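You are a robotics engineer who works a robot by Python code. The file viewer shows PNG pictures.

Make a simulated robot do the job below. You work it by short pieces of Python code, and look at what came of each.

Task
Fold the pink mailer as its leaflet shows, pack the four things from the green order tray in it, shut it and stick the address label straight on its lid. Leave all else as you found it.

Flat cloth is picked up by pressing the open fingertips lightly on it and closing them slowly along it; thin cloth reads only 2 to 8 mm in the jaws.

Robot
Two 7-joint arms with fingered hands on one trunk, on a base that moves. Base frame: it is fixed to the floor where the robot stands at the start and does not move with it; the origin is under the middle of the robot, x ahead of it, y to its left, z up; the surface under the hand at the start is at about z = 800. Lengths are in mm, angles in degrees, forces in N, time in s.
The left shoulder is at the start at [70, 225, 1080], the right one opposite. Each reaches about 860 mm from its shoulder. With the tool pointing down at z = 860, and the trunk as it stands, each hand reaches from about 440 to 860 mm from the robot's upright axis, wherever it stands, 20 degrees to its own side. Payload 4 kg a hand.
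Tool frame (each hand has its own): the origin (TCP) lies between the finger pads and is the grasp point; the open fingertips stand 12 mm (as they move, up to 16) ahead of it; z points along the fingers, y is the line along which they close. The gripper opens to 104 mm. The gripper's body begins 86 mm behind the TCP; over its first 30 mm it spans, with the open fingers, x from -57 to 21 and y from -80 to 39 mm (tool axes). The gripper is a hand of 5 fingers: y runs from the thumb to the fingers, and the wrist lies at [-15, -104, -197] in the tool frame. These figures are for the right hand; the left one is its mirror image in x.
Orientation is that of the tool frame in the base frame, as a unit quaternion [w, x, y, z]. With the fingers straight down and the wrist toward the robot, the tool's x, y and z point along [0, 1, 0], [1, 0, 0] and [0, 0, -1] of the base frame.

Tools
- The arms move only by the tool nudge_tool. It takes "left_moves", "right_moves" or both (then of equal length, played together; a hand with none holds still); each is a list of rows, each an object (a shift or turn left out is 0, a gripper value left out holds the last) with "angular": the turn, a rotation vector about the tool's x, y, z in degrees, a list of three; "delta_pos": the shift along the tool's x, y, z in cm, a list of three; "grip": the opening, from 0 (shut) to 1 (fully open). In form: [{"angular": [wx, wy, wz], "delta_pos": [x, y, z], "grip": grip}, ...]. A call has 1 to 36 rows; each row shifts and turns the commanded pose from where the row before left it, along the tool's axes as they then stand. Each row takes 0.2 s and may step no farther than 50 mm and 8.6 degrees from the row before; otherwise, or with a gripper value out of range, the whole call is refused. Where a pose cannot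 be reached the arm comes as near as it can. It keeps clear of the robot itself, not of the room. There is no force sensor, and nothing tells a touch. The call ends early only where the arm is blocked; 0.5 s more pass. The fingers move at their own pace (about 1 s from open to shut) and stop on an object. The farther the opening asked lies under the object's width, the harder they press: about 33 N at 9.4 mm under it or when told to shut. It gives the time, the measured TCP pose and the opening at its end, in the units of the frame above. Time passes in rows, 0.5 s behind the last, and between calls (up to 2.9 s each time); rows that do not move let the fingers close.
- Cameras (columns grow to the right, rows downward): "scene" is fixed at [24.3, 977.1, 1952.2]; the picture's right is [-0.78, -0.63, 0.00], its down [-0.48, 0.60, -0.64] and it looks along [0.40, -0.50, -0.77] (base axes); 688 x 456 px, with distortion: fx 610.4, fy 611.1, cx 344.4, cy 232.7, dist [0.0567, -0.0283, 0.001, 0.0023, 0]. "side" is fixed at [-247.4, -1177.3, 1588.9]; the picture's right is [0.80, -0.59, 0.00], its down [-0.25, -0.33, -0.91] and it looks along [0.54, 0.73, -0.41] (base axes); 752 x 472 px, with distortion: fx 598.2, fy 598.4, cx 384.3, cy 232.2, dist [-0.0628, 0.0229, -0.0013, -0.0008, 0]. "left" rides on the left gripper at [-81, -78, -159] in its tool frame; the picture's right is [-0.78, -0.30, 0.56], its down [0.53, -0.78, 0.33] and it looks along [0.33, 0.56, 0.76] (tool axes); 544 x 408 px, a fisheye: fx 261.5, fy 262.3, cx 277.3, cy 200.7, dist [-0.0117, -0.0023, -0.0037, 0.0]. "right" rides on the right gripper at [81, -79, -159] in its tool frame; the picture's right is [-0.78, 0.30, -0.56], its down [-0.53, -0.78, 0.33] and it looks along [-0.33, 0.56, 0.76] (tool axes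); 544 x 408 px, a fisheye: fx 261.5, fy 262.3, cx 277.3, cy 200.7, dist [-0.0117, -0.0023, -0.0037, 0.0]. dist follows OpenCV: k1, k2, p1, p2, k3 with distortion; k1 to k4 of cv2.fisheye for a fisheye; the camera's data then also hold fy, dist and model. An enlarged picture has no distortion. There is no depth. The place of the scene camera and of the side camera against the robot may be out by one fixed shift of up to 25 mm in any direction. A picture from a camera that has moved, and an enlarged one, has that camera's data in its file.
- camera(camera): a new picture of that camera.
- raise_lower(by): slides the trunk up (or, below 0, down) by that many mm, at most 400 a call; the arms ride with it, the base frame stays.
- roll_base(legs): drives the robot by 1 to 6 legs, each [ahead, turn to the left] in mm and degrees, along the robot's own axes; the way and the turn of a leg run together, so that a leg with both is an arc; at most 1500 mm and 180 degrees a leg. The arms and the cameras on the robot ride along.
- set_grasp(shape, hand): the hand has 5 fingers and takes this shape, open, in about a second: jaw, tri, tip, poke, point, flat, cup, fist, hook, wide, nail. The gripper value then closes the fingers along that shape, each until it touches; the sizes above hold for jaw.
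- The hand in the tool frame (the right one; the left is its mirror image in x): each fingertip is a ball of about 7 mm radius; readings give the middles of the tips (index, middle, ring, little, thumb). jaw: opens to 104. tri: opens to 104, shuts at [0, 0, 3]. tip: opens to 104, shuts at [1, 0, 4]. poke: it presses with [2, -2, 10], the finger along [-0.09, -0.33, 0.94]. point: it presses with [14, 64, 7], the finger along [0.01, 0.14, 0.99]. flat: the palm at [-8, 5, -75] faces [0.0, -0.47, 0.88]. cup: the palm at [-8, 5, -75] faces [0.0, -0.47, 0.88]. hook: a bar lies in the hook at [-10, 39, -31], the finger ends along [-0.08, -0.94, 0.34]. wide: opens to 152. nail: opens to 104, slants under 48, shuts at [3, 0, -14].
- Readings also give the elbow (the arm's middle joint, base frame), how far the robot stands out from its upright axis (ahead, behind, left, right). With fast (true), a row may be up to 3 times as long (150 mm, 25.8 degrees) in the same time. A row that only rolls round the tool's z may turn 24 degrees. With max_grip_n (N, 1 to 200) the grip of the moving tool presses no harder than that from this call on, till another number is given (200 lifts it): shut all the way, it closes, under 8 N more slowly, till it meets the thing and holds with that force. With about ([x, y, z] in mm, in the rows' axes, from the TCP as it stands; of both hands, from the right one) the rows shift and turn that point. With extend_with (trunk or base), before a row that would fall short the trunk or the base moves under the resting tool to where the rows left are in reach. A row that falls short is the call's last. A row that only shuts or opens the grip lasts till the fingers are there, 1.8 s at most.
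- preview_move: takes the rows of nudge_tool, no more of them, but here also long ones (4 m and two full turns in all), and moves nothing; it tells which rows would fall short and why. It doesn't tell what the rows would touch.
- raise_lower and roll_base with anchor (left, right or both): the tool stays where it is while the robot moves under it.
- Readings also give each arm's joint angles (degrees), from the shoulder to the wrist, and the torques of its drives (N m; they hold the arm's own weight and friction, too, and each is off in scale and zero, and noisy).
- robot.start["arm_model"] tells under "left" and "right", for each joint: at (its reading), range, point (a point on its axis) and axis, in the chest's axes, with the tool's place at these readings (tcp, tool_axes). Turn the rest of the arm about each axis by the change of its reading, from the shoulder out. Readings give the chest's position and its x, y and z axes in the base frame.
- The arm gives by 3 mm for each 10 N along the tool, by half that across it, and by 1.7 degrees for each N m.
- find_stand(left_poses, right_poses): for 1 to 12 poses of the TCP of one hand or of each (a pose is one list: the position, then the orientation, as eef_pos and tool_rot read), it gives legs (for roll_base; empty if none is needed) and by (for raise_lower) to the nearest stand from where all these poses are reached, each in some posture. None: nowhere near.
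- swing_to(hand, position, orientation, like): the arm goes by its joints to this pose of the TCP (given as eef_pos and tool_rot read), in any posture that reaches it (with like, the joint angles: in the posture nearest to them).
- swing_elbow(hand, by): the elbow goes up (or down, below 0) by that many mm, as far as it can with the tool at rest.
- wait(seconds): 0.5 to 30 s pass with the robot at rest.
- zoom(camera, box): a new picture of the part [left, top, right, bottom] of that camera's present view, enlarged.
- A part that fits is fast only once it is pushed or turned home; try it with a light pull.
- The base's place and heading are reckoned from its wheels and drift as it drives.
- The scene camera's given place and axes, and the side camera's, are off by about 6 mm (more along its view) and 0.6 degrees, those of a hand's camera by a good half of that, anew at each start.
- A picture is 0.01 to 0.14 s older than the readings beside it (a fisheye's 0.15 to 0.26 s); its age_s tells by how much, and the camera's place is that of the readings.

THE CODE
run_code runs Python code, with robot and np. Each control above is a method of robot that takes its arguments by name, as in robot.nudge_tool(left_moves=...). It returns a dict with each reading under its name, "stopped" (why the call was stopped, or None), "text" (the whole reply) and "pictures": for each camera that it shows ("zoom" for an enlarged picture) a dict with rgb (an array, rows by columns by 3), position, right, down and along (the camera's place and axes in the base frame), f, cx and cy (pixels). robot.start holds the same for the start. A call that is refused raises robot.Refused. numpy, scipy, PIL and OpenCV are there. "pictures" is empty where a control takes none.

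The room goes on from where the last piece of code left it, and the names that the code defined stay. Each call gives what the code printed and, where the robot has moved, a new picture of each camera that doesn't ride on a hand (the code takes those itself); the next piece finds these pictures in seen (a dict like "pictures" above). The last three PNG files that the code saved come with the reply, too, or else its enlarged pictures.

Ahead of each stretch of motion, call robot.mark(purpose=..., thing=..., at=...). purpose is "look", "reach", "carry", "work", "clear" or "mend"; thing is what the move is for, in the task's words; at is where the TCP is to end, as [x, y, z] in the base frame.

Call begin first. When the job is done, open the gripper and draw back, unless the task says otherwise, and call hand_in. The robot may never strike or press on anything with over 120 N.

Request:
begin()

```text
The code runs in /workdir/runs/start0.
time: 0.0
left_eef_pos: [429.0, 398.8, 965.5]
left_tool_rot: [0.0, 0.707, 0.707, 0.0]
left_gripper_width: 103.6
left_shape: jaw
left_fingertips: [[-5.6, 57.4, 3.2], [10.8, 59.4, 4.3], [28.4, 60.5, 0.1], [42.4, 56.1, -18.8], [-0.7, -59.6, 1.9]]
left_joint angles: [16.5, 62.9, 19.3, 125.7, 67.2, -101.8, 23.9]
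left_joint torques: [6.46, 16.77, 3.95, -0.59, -0.41, 0.99, 0.0]
left_elbow: [125.4, 522.5, 943.7]
right_eef_pos: [608.7, -44.0, 1063.9]
right_tool_rot: [0.0, 0.707, 0.707, 0.001]
right_gripper_width: 103.6
right_shape: jaw
right_fingertips: [[6.2, 57.5, 3.9], [-11.0, 58.6, 3.8], [-27.9, 59.1, 0.4], [-43.2, 56.8, -19.2], [-0.1, -59.1, 1.5]]
right_joint angles: [105.2, 20.8, -79.2, 84.9, -110.4, 90.7, -117.9]
right_joint torques: [16.87, 1.6, 8.59, -0.7, -0.61, -0.44, 0.47]
right_elbow: [372.9, -323.3, 1170.4]
trunk travel left (down, up): [-575.0, 365.0]
robot x, y, heading: [0.6, 2.3, 0.0]
stands out: [685.0, 270.0, 599.0, 395.0]
chest position: [-0.3, -1.2, 1080.0]
chest axes: [[1.0, 0.0, -0.0002], [0.0, 1.0, -0.0002], [0.0002, 0.0002, 1.0]]
at 0 s; pictures: scene, side
```

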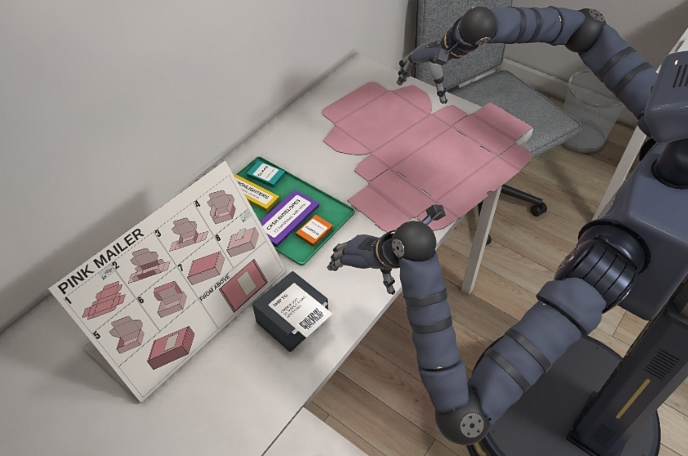

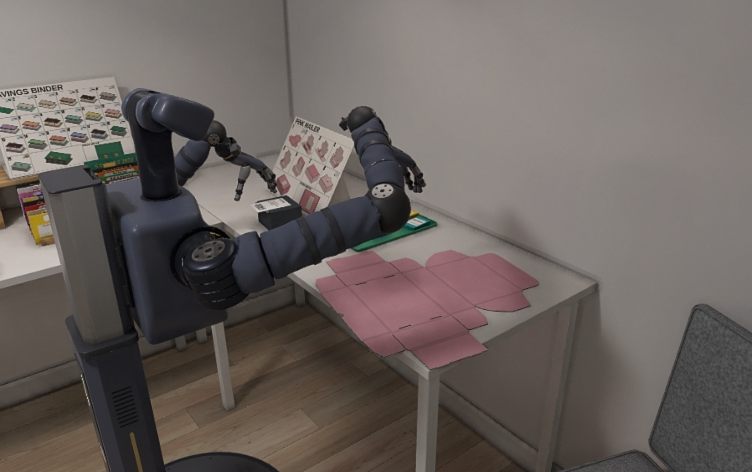

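```python
from PIL import Image
import cv2
def save(p,name,scale=1):
    im=Image.fromarray(p['rgb'])
    if scale!=1: im=im.resize((int(im.width*scale),int(im.height*scale)),Image.LANCZOS)
    im.save(name)
r=robot.zoom(camera='scene',box=[40,150,300,410]); z1=r['pictures']['zoom']; save(z1,'a.png')
print(z1['rgb'].shape, {k:v for k,v in z1.items() if k!='rgb'})
r=robot.zoom(camera='scene',box=[310,60,550,250]); z2=r['pictures']['zoom']; save(z2,'b.png')
r=robot.zoom(camera='side',box=[300,220,560,390]); z3=r['pictures']['zoom']; save(z3,'c.png')
print(robot.start.keys())
print(robot.start['arm_model'])
```

```text
(452, 688, 3) {'position': array([  24.3,  977.1, 1952.2]), 'right': array([-0.7781, -0.6281,  0.    ]), 'down': array([-0.4821,  0.5972, -0.641 ]), 'along': array([ 0.4026, -0.4988, -0.7676]), 'f': 1067.1, 'cx': 614.3, 'cy': 144.3, 'age_s': 0.026}
dict_keys(['stopped', 'text', 'time', 'left_eef_pos', 'left_tool_rot', 'left_gripper_width', 'left_shape', 'left_fingertips', 'left_joint angles', 'left_joint torques', 'left_elbow', 'right_eef_pos', 'right_tool_rot', 'right_gripper_width', 'right_shape', 'right_fingertips', 'right_joint angles', 'right_joint torques', 'right_elbow', 'trunk travel left (down, up)', 'robot x, y, heading', 'stands out', 'chest position', 'chest axes', 'pictures', 'arm_model'])
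{'left': {'at': [16.52, 62.85, 19.3, 125.67, 67.21, -101.82, 23.89], 'range': [[-66.0, 170.0], [-23.0, 147.0], [-147.0, 147.0], [2.0, 144.0], [-164.0, 164.0], [-115.0, 115.0], [-172.0, 172.0]], 'point': [[69.8, 154.8, 0.1], [69.8, 224.8, 0.1], [82.7, 312.9, -43.2], [129.1, 521.5, -133.2], [199.4, 498.4, -64.2], [324.1, 414.8, 83.8], [357.2, 414.8, 39.9]], 'axis': [[0.0, -1.0, -0.0002], [0.9587, 0.0, 0.2846], [-0.1298, -0.8899, 0.4373], [0.5558, -0.4305, -0.7111], [-0.5913, 0.3965, -0.7023], [-0.3233, -0.9143, -0.244], [-0.602, -0.0002, 0.7985]], 'slides': [False, False, False, False, False, False, False], 'tcp': [428.6, 399.9, -113.4], 'tool_axes': [[-0.0001, 1.0, 0.0002], [1.0, 0.0001, 0.0002], [0.0002, 0.0002, -1.0]]}, 'right': {'at': [105.22, 20.83, -79.25, 84.93, -110.41, 90.75, -117.95], 'range': [[-66.0, 170.0], [-23.0, 147.0], [-147.0, 147.0], [2.0, 144.0], [-164.0, 164.0], [-115.0, 115.0], [-172.0, 172.0]], 'point': [[69.8, -155.2, 0.1], [69.8, -225.2, 0.0], [159.1, -260.4, 24.3], [373.2, -324.1, 86.5], [427.0, -245.2, 119.9], [504.3, -59.1, 181.6], [537.4, -59.0, 137.6]], 'axis': [[0.0, -1.0, -0.0002], [0.2626, 0.0001, -0.9649], [0.9019, -0.3556, 0.2454], [-0.322, -0.1746, 0.9305], [0.3666, 0.8832, 0.2925], [-0.7058, 0.4689, -0.531], [0.6013, 0.0003, -0.799]], 'slides': [False, False, False, False, False, False, False], 'tcp': [608.6, -44.0, -15.7], 'tool_axes': [[0.0, 1.0, 0.0004], [1.0, 0.0, -0.0006], [-0.0006, 0.0004, -1.0]]}}
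at 0 s; pictures: a.png, b.png, c.png
```

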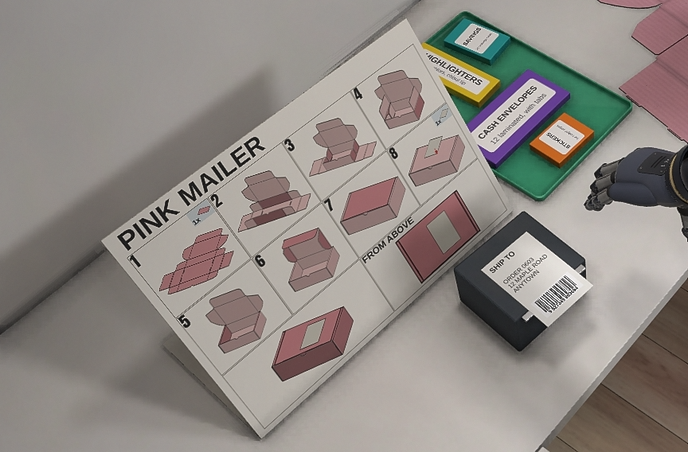

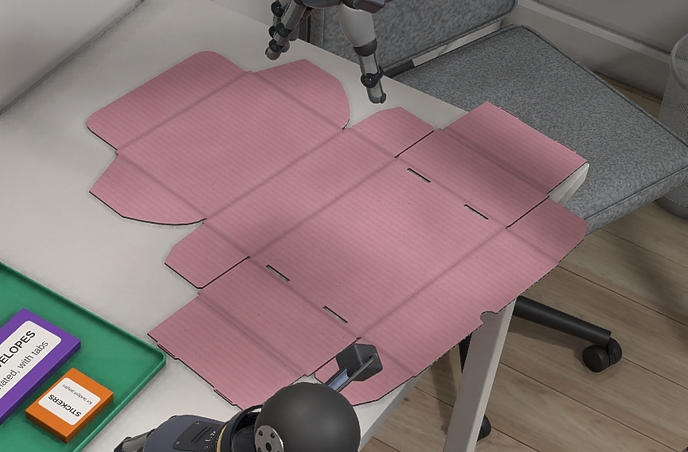

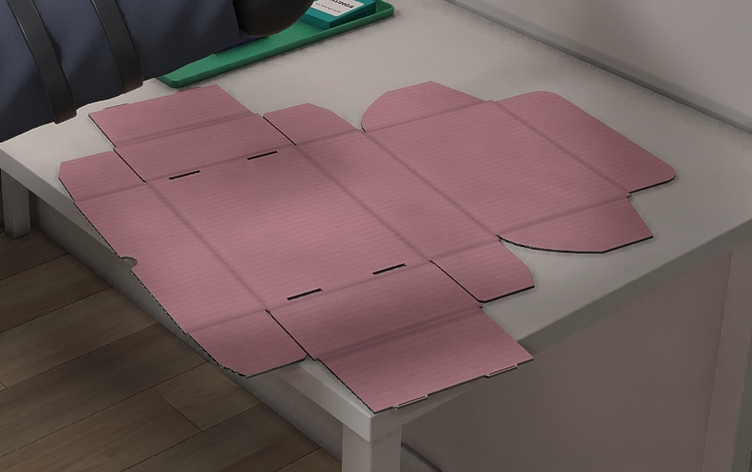

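```python
def zoomsave(cam,box,name,scale=1):
    r=robot.zoom(camera=cam,box=box); z=r['pictures']['zoom']; save(z,name,scale); return z
z=zoomsave('scene',[55,235,175,325],'a.png',1.6)
z=zoomsave('scene',[150,170,270,270],'b.png',1.6)
z=zoomsave('scene',[100,260,230,380],'c.png',1.6)
```

```text
at 0 s; pictures: a.png, b.png, c.png
```

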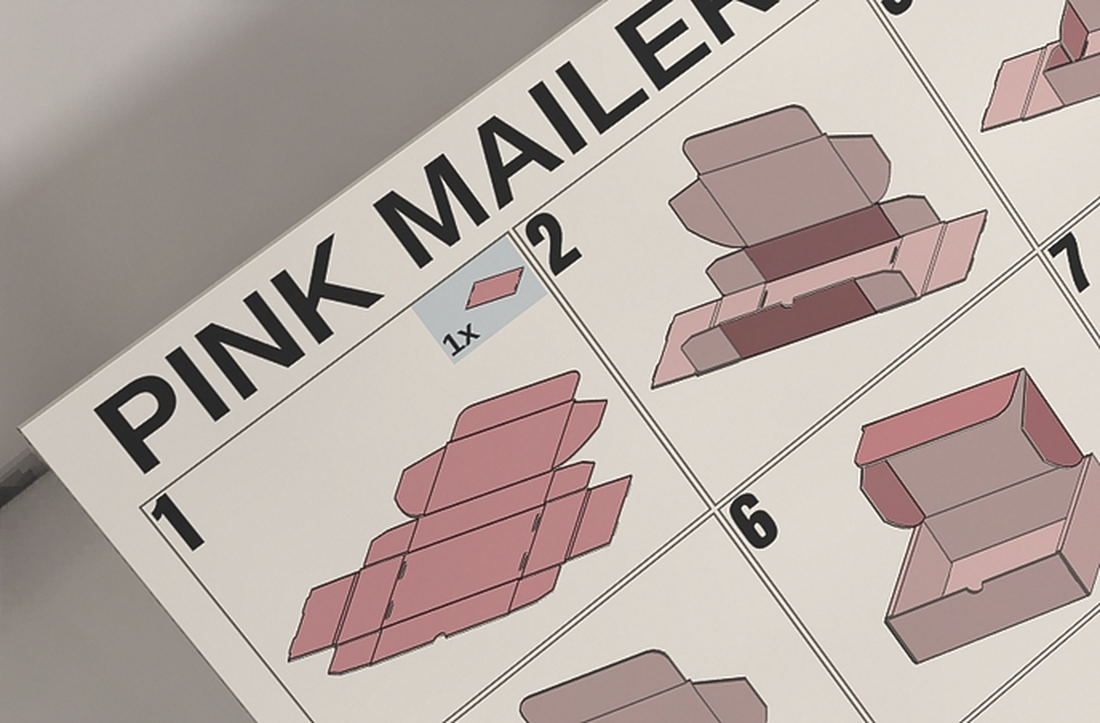

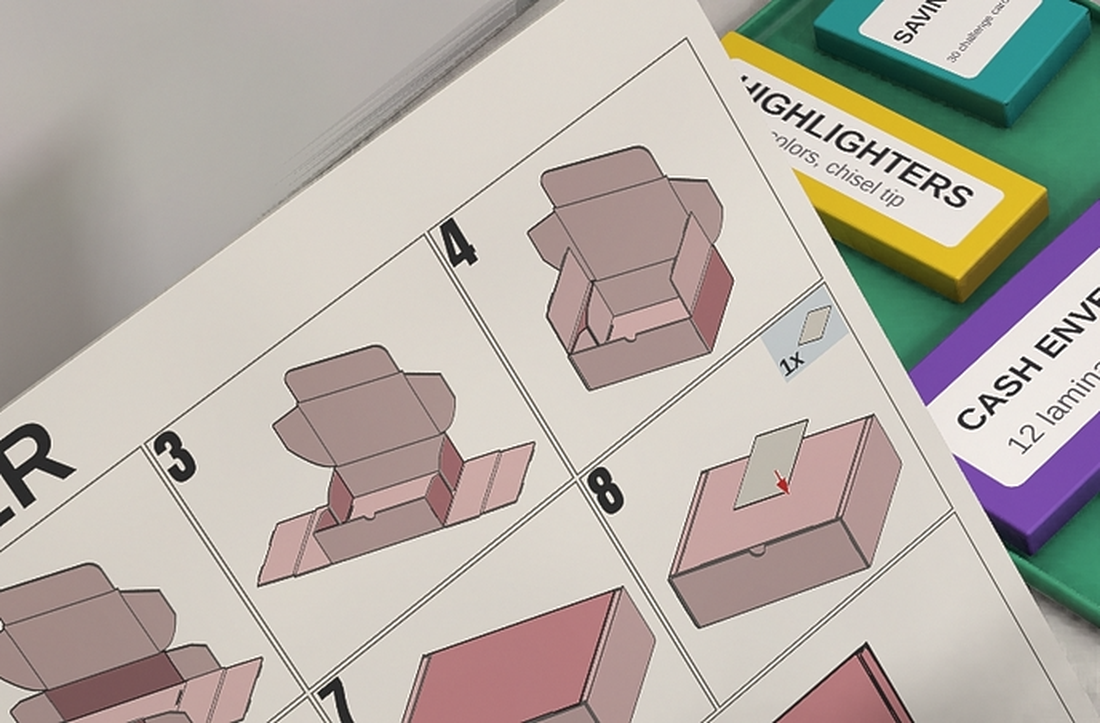

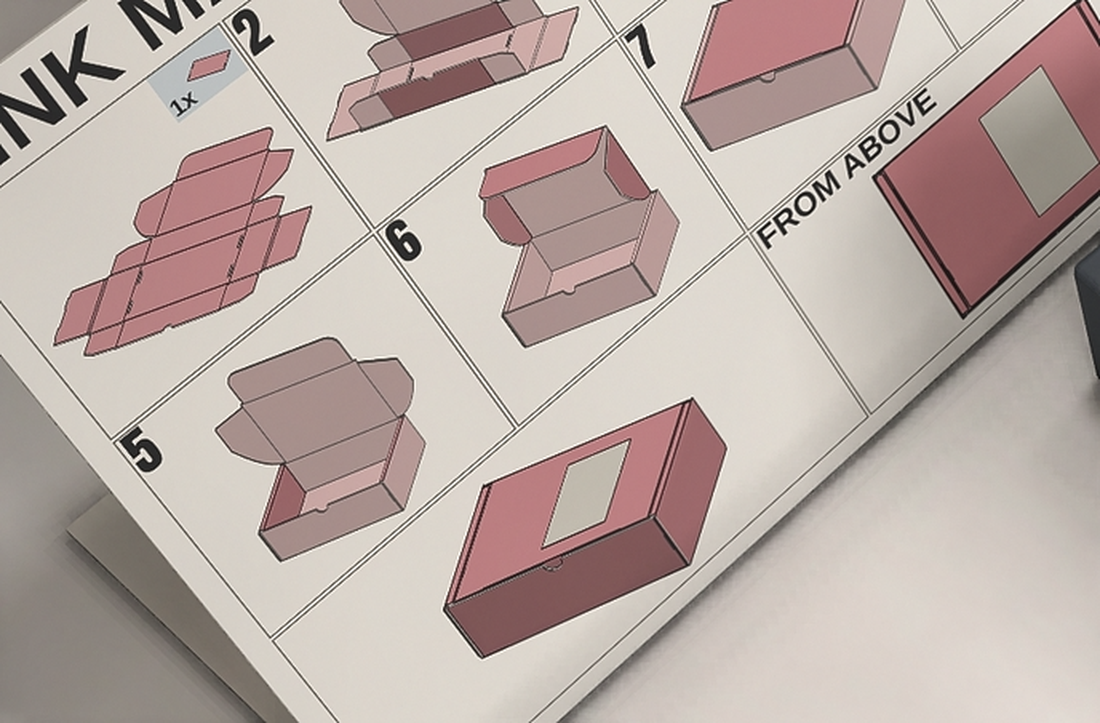

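```python
CAM={'scene':dict(pos=np.array([24.3,977.1,1952.2]),fx=610.4,fy=611.1,cx=344.4,cy=232.7,dist=np.array([0.0567,-0.0283,0.001,0.0023,0])),
'side':dict(pos=np.array([-247.4,-1177.3,1588.9]),fx=598.2,fy=598.4,cx=384.3,cy=232.2,dist=np.array([-0.0628,0.0229,-0.0013,-0.0008,0]))}
for k,p in robot.start['pictures'].items(): print(k,{a:b for a,b in p.items() if a!='rgb'})
print({k:v for k,v in z.items() if k!='rgb'})
def Rcam(p): return np.array([p['right'],p['down'],p['along']],float)
def proj(p,X):
    X=np.atleast_2d(np.array(X,float)); R=Rcam(p); c=(X-np.array(p['position']))@R.T
    fx=p['f']; fy=p.get('fy',fx); d=p.get('dist',None)
    x=c[:,0]/c[:,2]; y=c[:,1]/c[:,2]
    if d is not None:
        if 'fish' in str(p.get('model','')):
            r=np.hypot(c[:,0],c[:,1]); th=np.arctan2(r,c[:,2]); thd=th*(1+d[0]*th**2+d[1]*th**4+d[2]*th**6+d[3]*th**8)
            x=thd*c[:,0]/np.maximum(r,1e-9); y=thd*c[:,1]/np.maximum(r,1e-9)
        else:
            r2=x*x+y*y; k=1+d[0]*r2+d[1]*r2**2+d[4]*r2**3
            x,y=x*k+2*d[2]*x*y+d[3]*(r2+2*x*x), y*k+d[2]*(r2+2*y*y)+2*d[3]*x*y
    return np.stack([fx*x+p['cx'],fy*y+p['cy']],1)
def ray(p,uv):
    fx=p['f']; fy=p.get('fy',fx); d=p.get('dist',None)
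    x=(uv[0]-p['cx'])/fx; y=(uv[1]-p['cy'])/fy
    if d is not None:
        if 'fish' in str(p.get('model','')):
            thd=np.hypot(x,y); th=thd
            for i in range(20): th=thd/(1+d[0]*th**2+d[1]*th**4+d[2]*th**6+d[3]*th**8)
            v=np.array([np.sin(th)*x/max(thd,1e-9),np.sin(th)*y/max(thd,1e-9),np.cos(th)])
            return v@Rcam(p)
        else:
            u=cv2.undistortPoints(np.array([[[x,y]]],float),np.eye(3),np.array(d,float))[0,0]; x,y=u
    v=np.array([x,y,1.0])@Rcam(p); return v/np.linalg.norm(v)
def onz(p,uv,z):
    v=ray(p,uv); o=np.array(p['position'],float); return o+v*(z-o[2])/v[2]
def tri(obs):
    A=np.zeros((3,3)); b=np.zeros(3)
    for p,uv in obs:
        v=ray(p,uv); M=np.eye(3)-np.outer(v,v); A+=M; b+=M@np.array(p['position'],float)
    X=np.linalg.solve(A,b)
    e=[np.linalg.norm(np.cross(ray(p,uv),X-np.array(p['position']))) for p,uv in obs]
    return X,np.round(e,1)
L=robot.camera(camera='left')['pictures']['left']; Rr=robot.camera(camera='right')['pictures']['right']
print({a:b for a,b in L.items() if a!='rgb'})
save(L,'a.png',2); save(Rr,'b.png',2)
```

```text
scene {'position': array([  24.3,  977.1, 1952.2]), 'right': array([-0.7781, -0.6281,  0.    ]), 'down': array([-0.4821,  0.5972, -0.641 ]), 'along': array([ 0.4026, -0.4988, -0.7676]), 'f': 610.4, 'cx': 344.4, 'cy': 232.7, 'fy': 611.1, 'dist': array([ 0.0567, -0.0283,  0.001 ,  0.0023,  0.    ]), 'model': 'radial', 'age_s': 0.026}
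right {'position': array([ 529.9,   37.7, 1222.3]), 'right': array([ 0.2966, -0.7762,  0.5563]), 'down': array([-0.7775, -0.5345, -0.3313]), 'along': array([ 0.5546, -0.3342, -0.7621]), 'f': 261.5, 'cx': 277.3, 'cy': 200.7, 'fy': 262.3, 'dist': array([-0.0117, -0.0023, -0.0037,  0.    ]), 'model': 'fisheye', 'age_s': 0.217}
left {'position': array([ 349.9,  318.4, 1125.5]), 'right': array([-0.2966, -0.7748, -0.5584]), 'down': array([-0.777 ,  0.5357, -0.3306]), 'along': array([ 0.5553,  0.3358, -0.7608]), 'f': 261.5, 'cx': 277.3, 'cy': 200.7, 'fy': 262.3, 'dist': array([-0.0117, -0.0023, -0.0037,  0.    ]), 'model': 'fisheye', 'age_s': 0.181}
side {'position': array([ -247.4, -1177.3,  1588.9]), 'right': array([ 0.8041, -0.5945,  0.    ]), 'down': array([-0.2464, -0.3333, -0.9101]), 'along': array([ 0.541 ,  0.7318, -0.4145]), 'f': 598.2, 'cx': 384.3, 'cy': 232.2, 'fy': 598.4, 'dist': array([-0.0628,  0.0229, -0.0013, -0.0008,  0.    ]), 'model': 'radial', 'age_s': 0.031}
{'position': array([  24.3,  977.1, 1952.2]), 'right': array([-0.7781, -0.6281,  0.    ]), 'down': array([-0.4821,  0.5972, -0.641 ]), 'along': array([ 0.4026, -0.4988, -0.7676]), 'f': 2311.6, 'cx': 1019.9, 'cy': -102.4, 'age_s': 0.026}
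{'position': array([ 349.9,  318.4, 1125.5]), 'right': array([-0.2966, -0.7748, -0.5584]), 'down': array([-0.777 ,  0.5357, -0.3306]), 'along': array([ 0.5553,  0.3358, -0.7608]), 'f': 261.5, 'cx': 277.3, 'cy': 200.7, 'fy': 262.3, 'dist': array([-0.0117, -0.0023, -0.0037,  0.    ]), 'model': 'fisheye', 'age_s': 0.181}
at 0 s; pictures: a.png, b.png
```

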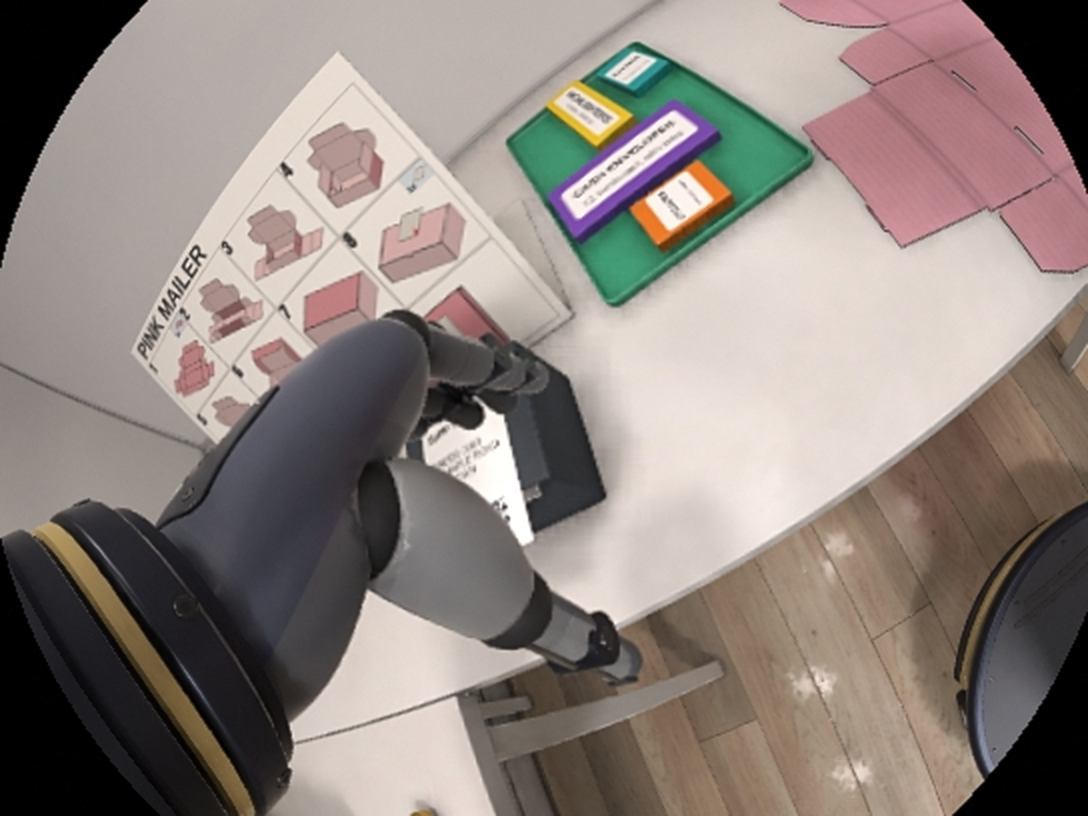

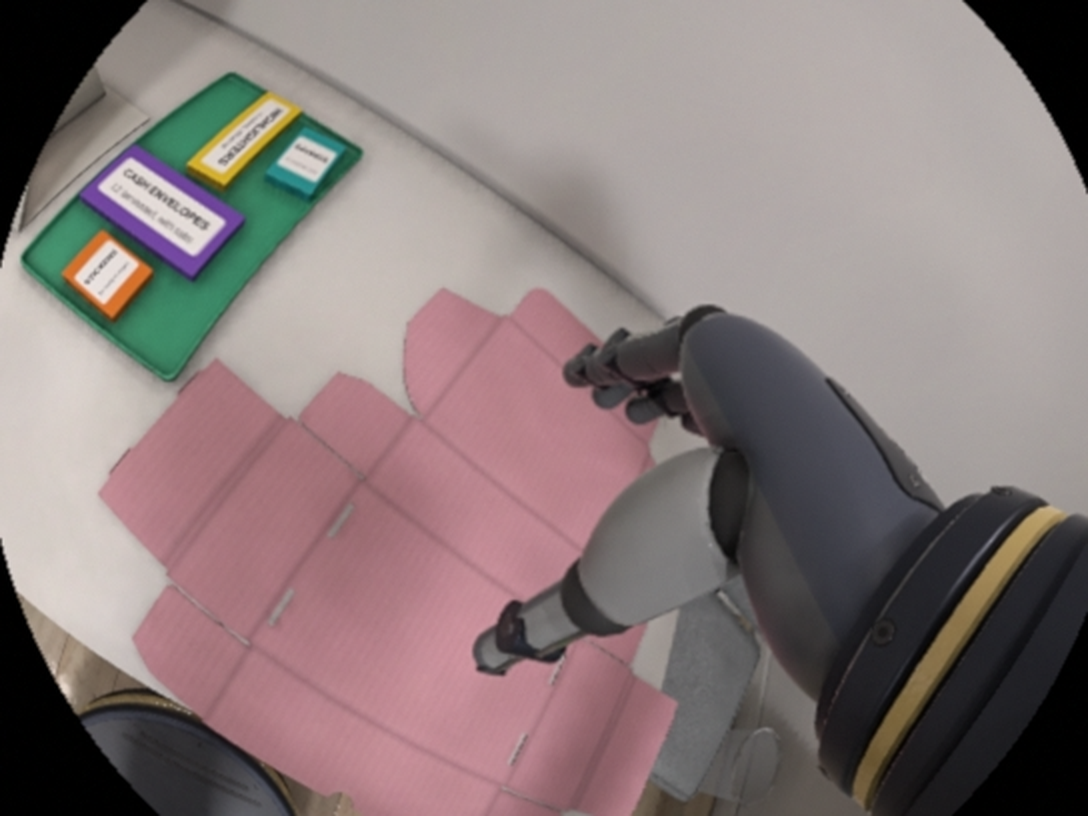

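```python
S0=robot.start['pictures']['scene']; D0=robot.start['pictures']['side']
def mosaic(cam,boxes):
    return [robot.zoom(camera=cam,box=b)['pictures']['zoom'] for b in boxes]
def render(pics,P):
    H,W,_=P.shape; out=np.zeros((H,W,3),np.uint8); best=np.full((H,W),-1.0)
    for p in pics:
        uv=proj(p,P.reshape(-1,3)).reshape(H,W,2).astype(np.float32)
        h,w,_=p['rgb'].shape
        front=((P-np.array(p['position']))@np.array(p['along']))>0
        m=np.minimum(np.minimum(uv[...,0],w-1-uv[...,0]),np.minimum(uv[...,1],h-1-uv[...,1]))
        m[~front]=-5
        im=cv2.remap(np.ascontiguousarray(p['rgb']),uv[...,0],uv[...,1],cv2.INTER_CUBIC)
        k=(m>best)&(m>=0); out[k]=im[k]; best[k]=m[k]
    return out
boxes=[[x,y,x+115,y+76] for x in (40,130,190) for y in (155,215,275,335)]
leaf=mosaic('scene',boxes)
# leaflet corners in scene picture
cs=[(50,287),(227,161),(284,269),(139,402)]
# homography through virtual pinhole
def norm(p,uv):
    v=Rcam(p)@ray(p,uv); return v[:2]/v[2]
src=np.array([[0,0],[1600,0],[1600,1130],[0,1130]],np.float32)
Hh=cv2.getPerspectiveTransform(src,np.array([norm(S0,c) for c in cs],np.float32))
xx,yy=np.meshgrid(np.arange(1600),np.arange(1130))
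q=np.stack([xx,yy,np.ones_like(xx)],-1)@Hh.T; q=q/q[...,2:3]
P=S0['position']+1000*q@Rcam(S0)
im=render(leaf,P); Image.fromarray(im).save('a.png')
```

```text
at 0 s; pictures: a.png
```

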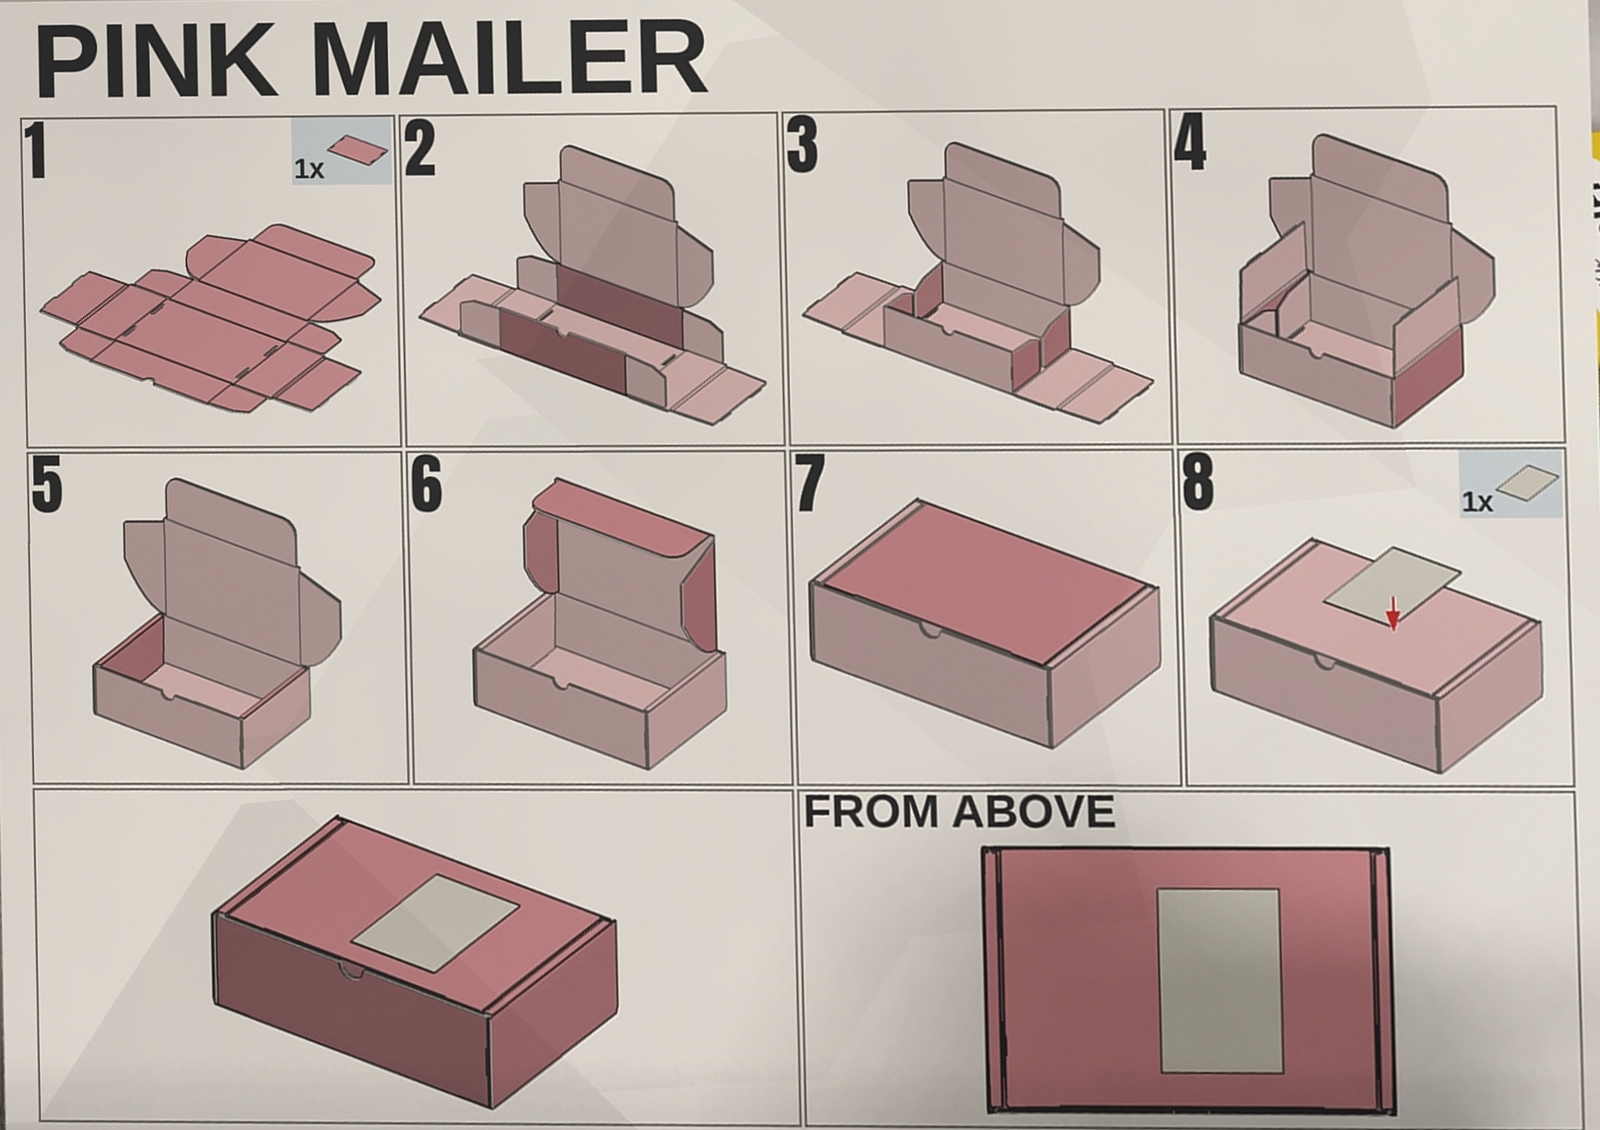

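```python
def ortho(pics,z,x0,x1,y0,y1,s=2.0,grid=50,name=None):
    # picture up = +x, picture right = -y
    H=int((x1-x0)*s); W=int((y1-y0)*s)
    xs=x1-(np.arange(H)+.5)/s; ys=y1-(np.arange(W)+.5)/s
    P=np.zeros((H,W,3)); P[...,0]=xs[:,None]; P[...,1]=ys[None,:]; P[...,2]=z
    im=render(pics,P)
    if grid:
        im=im.copy()
        for x in range(int(np.ceil(x0/grid)*grid),int(x1)+1,grid):
            r=int((x1-x)*s); cv2.line(im,(0,r),(12,r),(0,0,255),1); cv2.putText(im,str(x),(14,r+4),0,0.4,(0,0,255),1)
            for y in range(int(np.ceil(y0/grid)*grid),int(y1)+1,grid):
                c=int((y1-y)*s); cv2.drawMarker(im,(c,r),(0,0,255),cv2.MARKER_CROSS,7,1)
        for y in range(int(np.ceil(y0/grid)*grid),int(y1)+1,grid):
            c=int((y1-y)*s); cv2.putText(im,str(y),(c-14,14),0,0.4,(0,0,255),1)
    if name: Image.fromarray(im).save(name)
    return im
sceneM=mosaic('scene',[[x,y,x+115,y+76] for x in (220,300,380,450) for y in (60,115,170)]+[[220,225,335,301],[235,280,350,356]])
sideM=mosaic('side',[[x,y,x+125,y+78] for x in (300,380,450) for y in (200,250,300)])
rightM=mosaic('right',[[x,y,x+160,y+120] for x in (0,110,220) for y in (20,110,200,288)])
leftM=mosaic('left',[[x,y,x+160,y+120] for x in (170,280,384) for y in (0,90,180)])
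for n,M in (('a.png',sceneM),('b.png',sideM),('c.png',rightM)):
    ortho(M,800,300,950,-400,300,2,name=n)
```

```text
at 0 s; pictures: a.png, b.png, c.png
```

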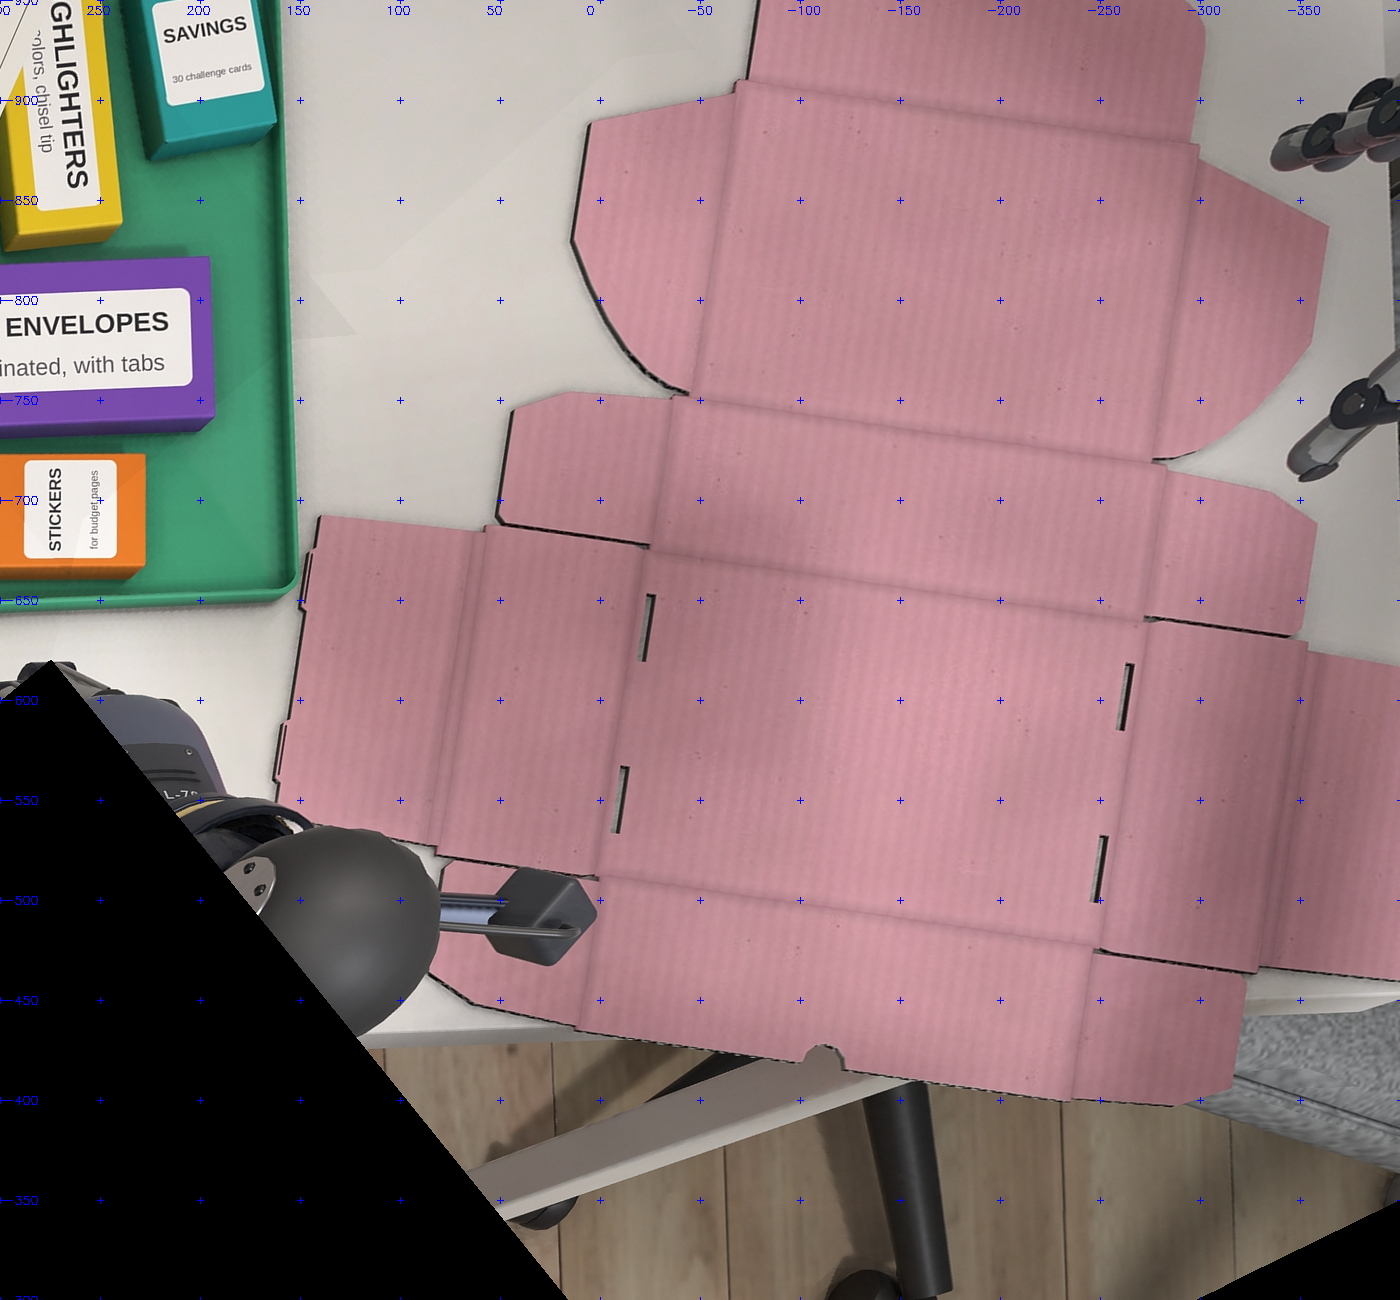

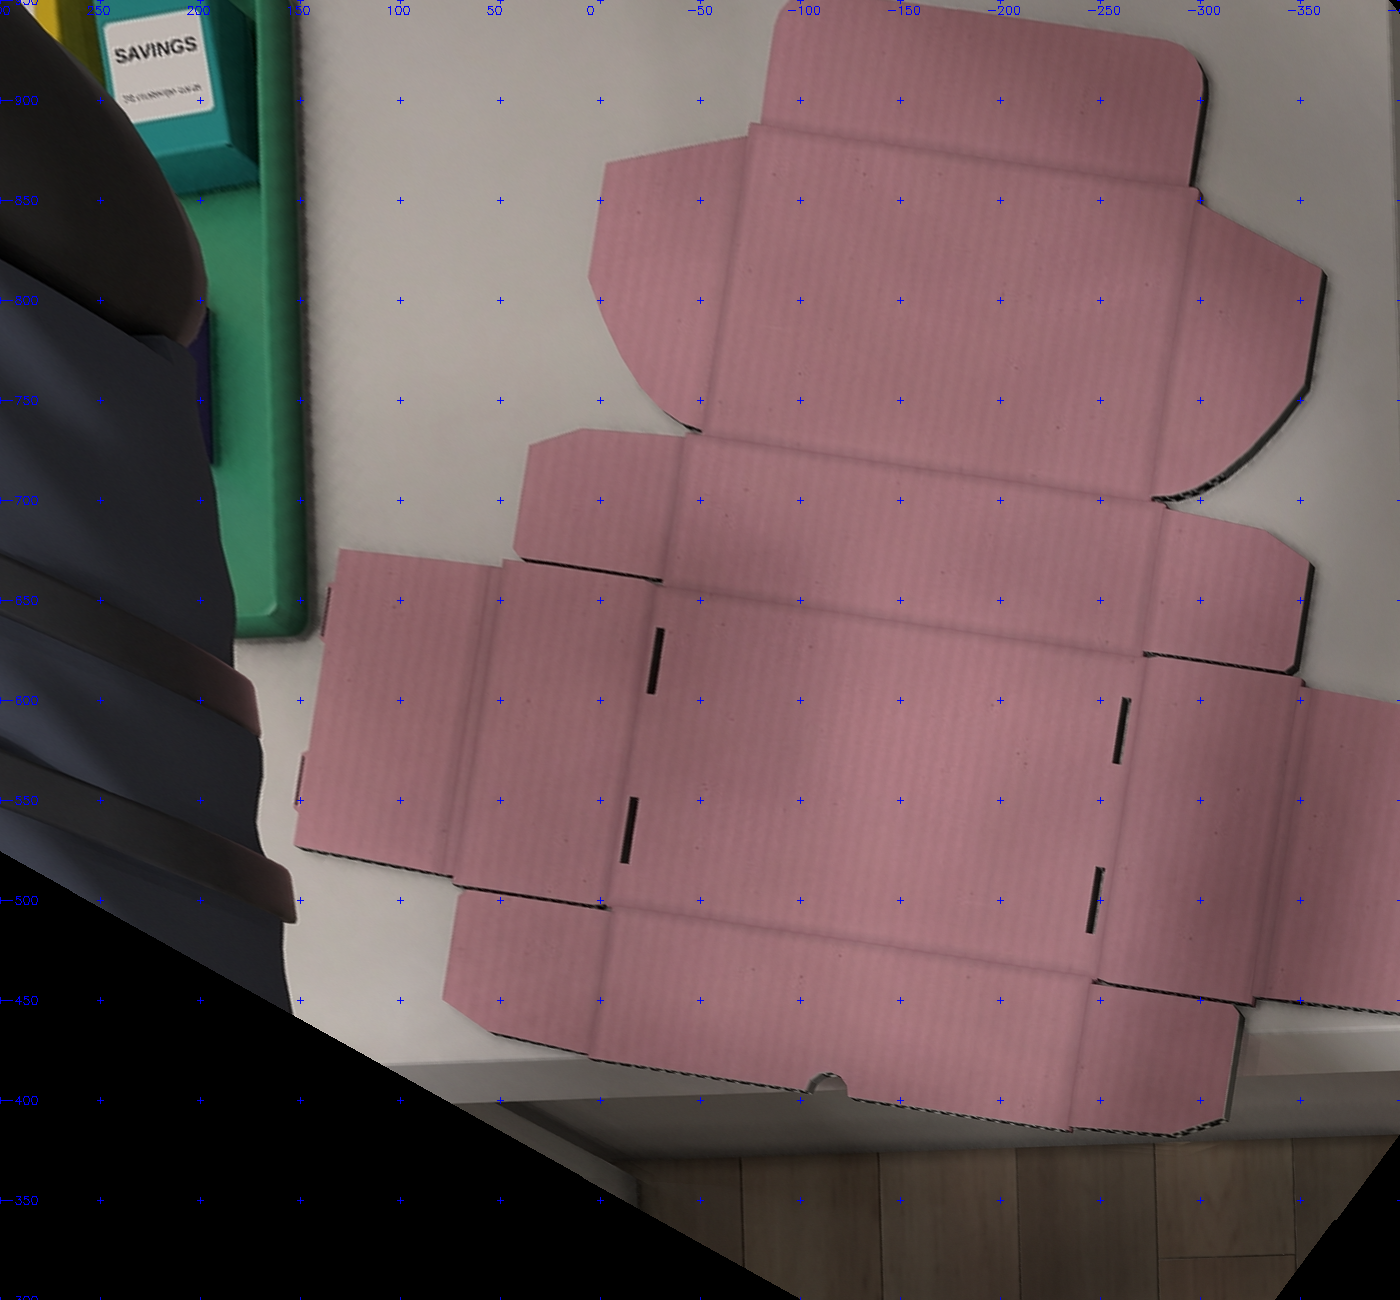

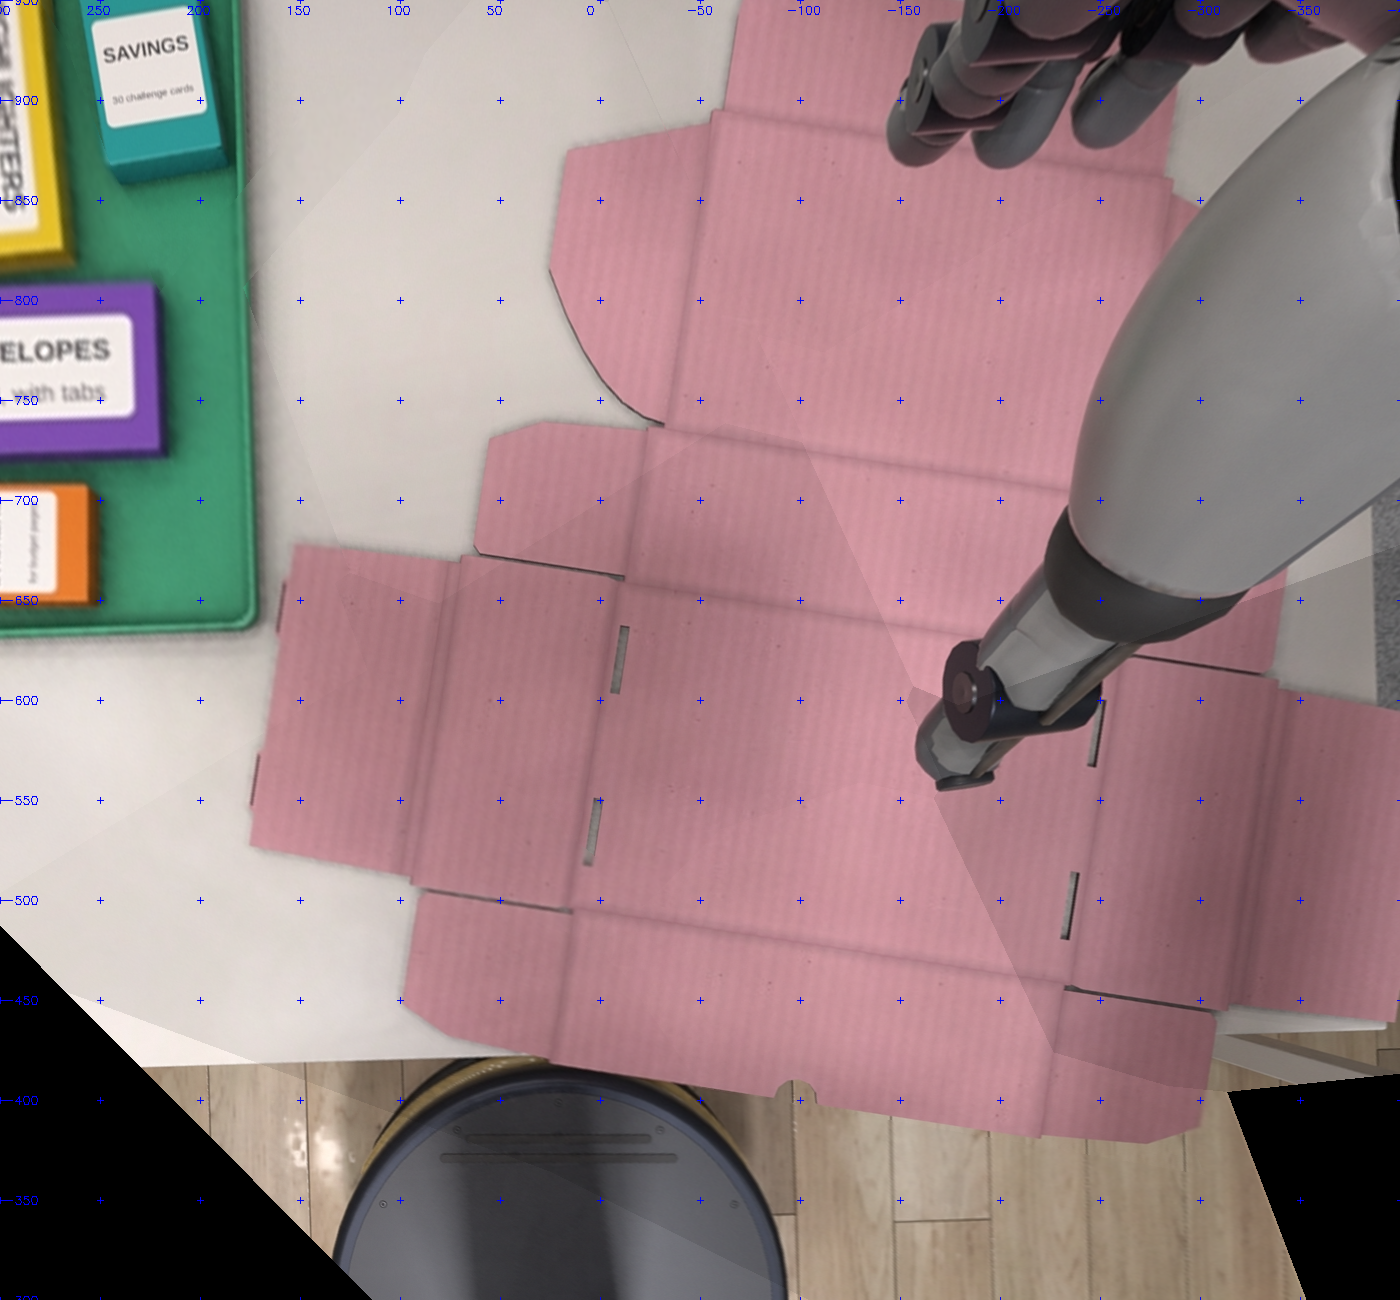

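```python
ortho(leftM,800,300,950,-100,600,2,name='a.png')
ortho(sceneM+leaf+[S0],800,300,1100,-550,800,1.1,name='b.png')
ortho(sideM+[D0],800,300,1100,-550,200,1.6,name='c.png')
```

```text
at 0 s; pictures: a.png, b.png, c.png
```

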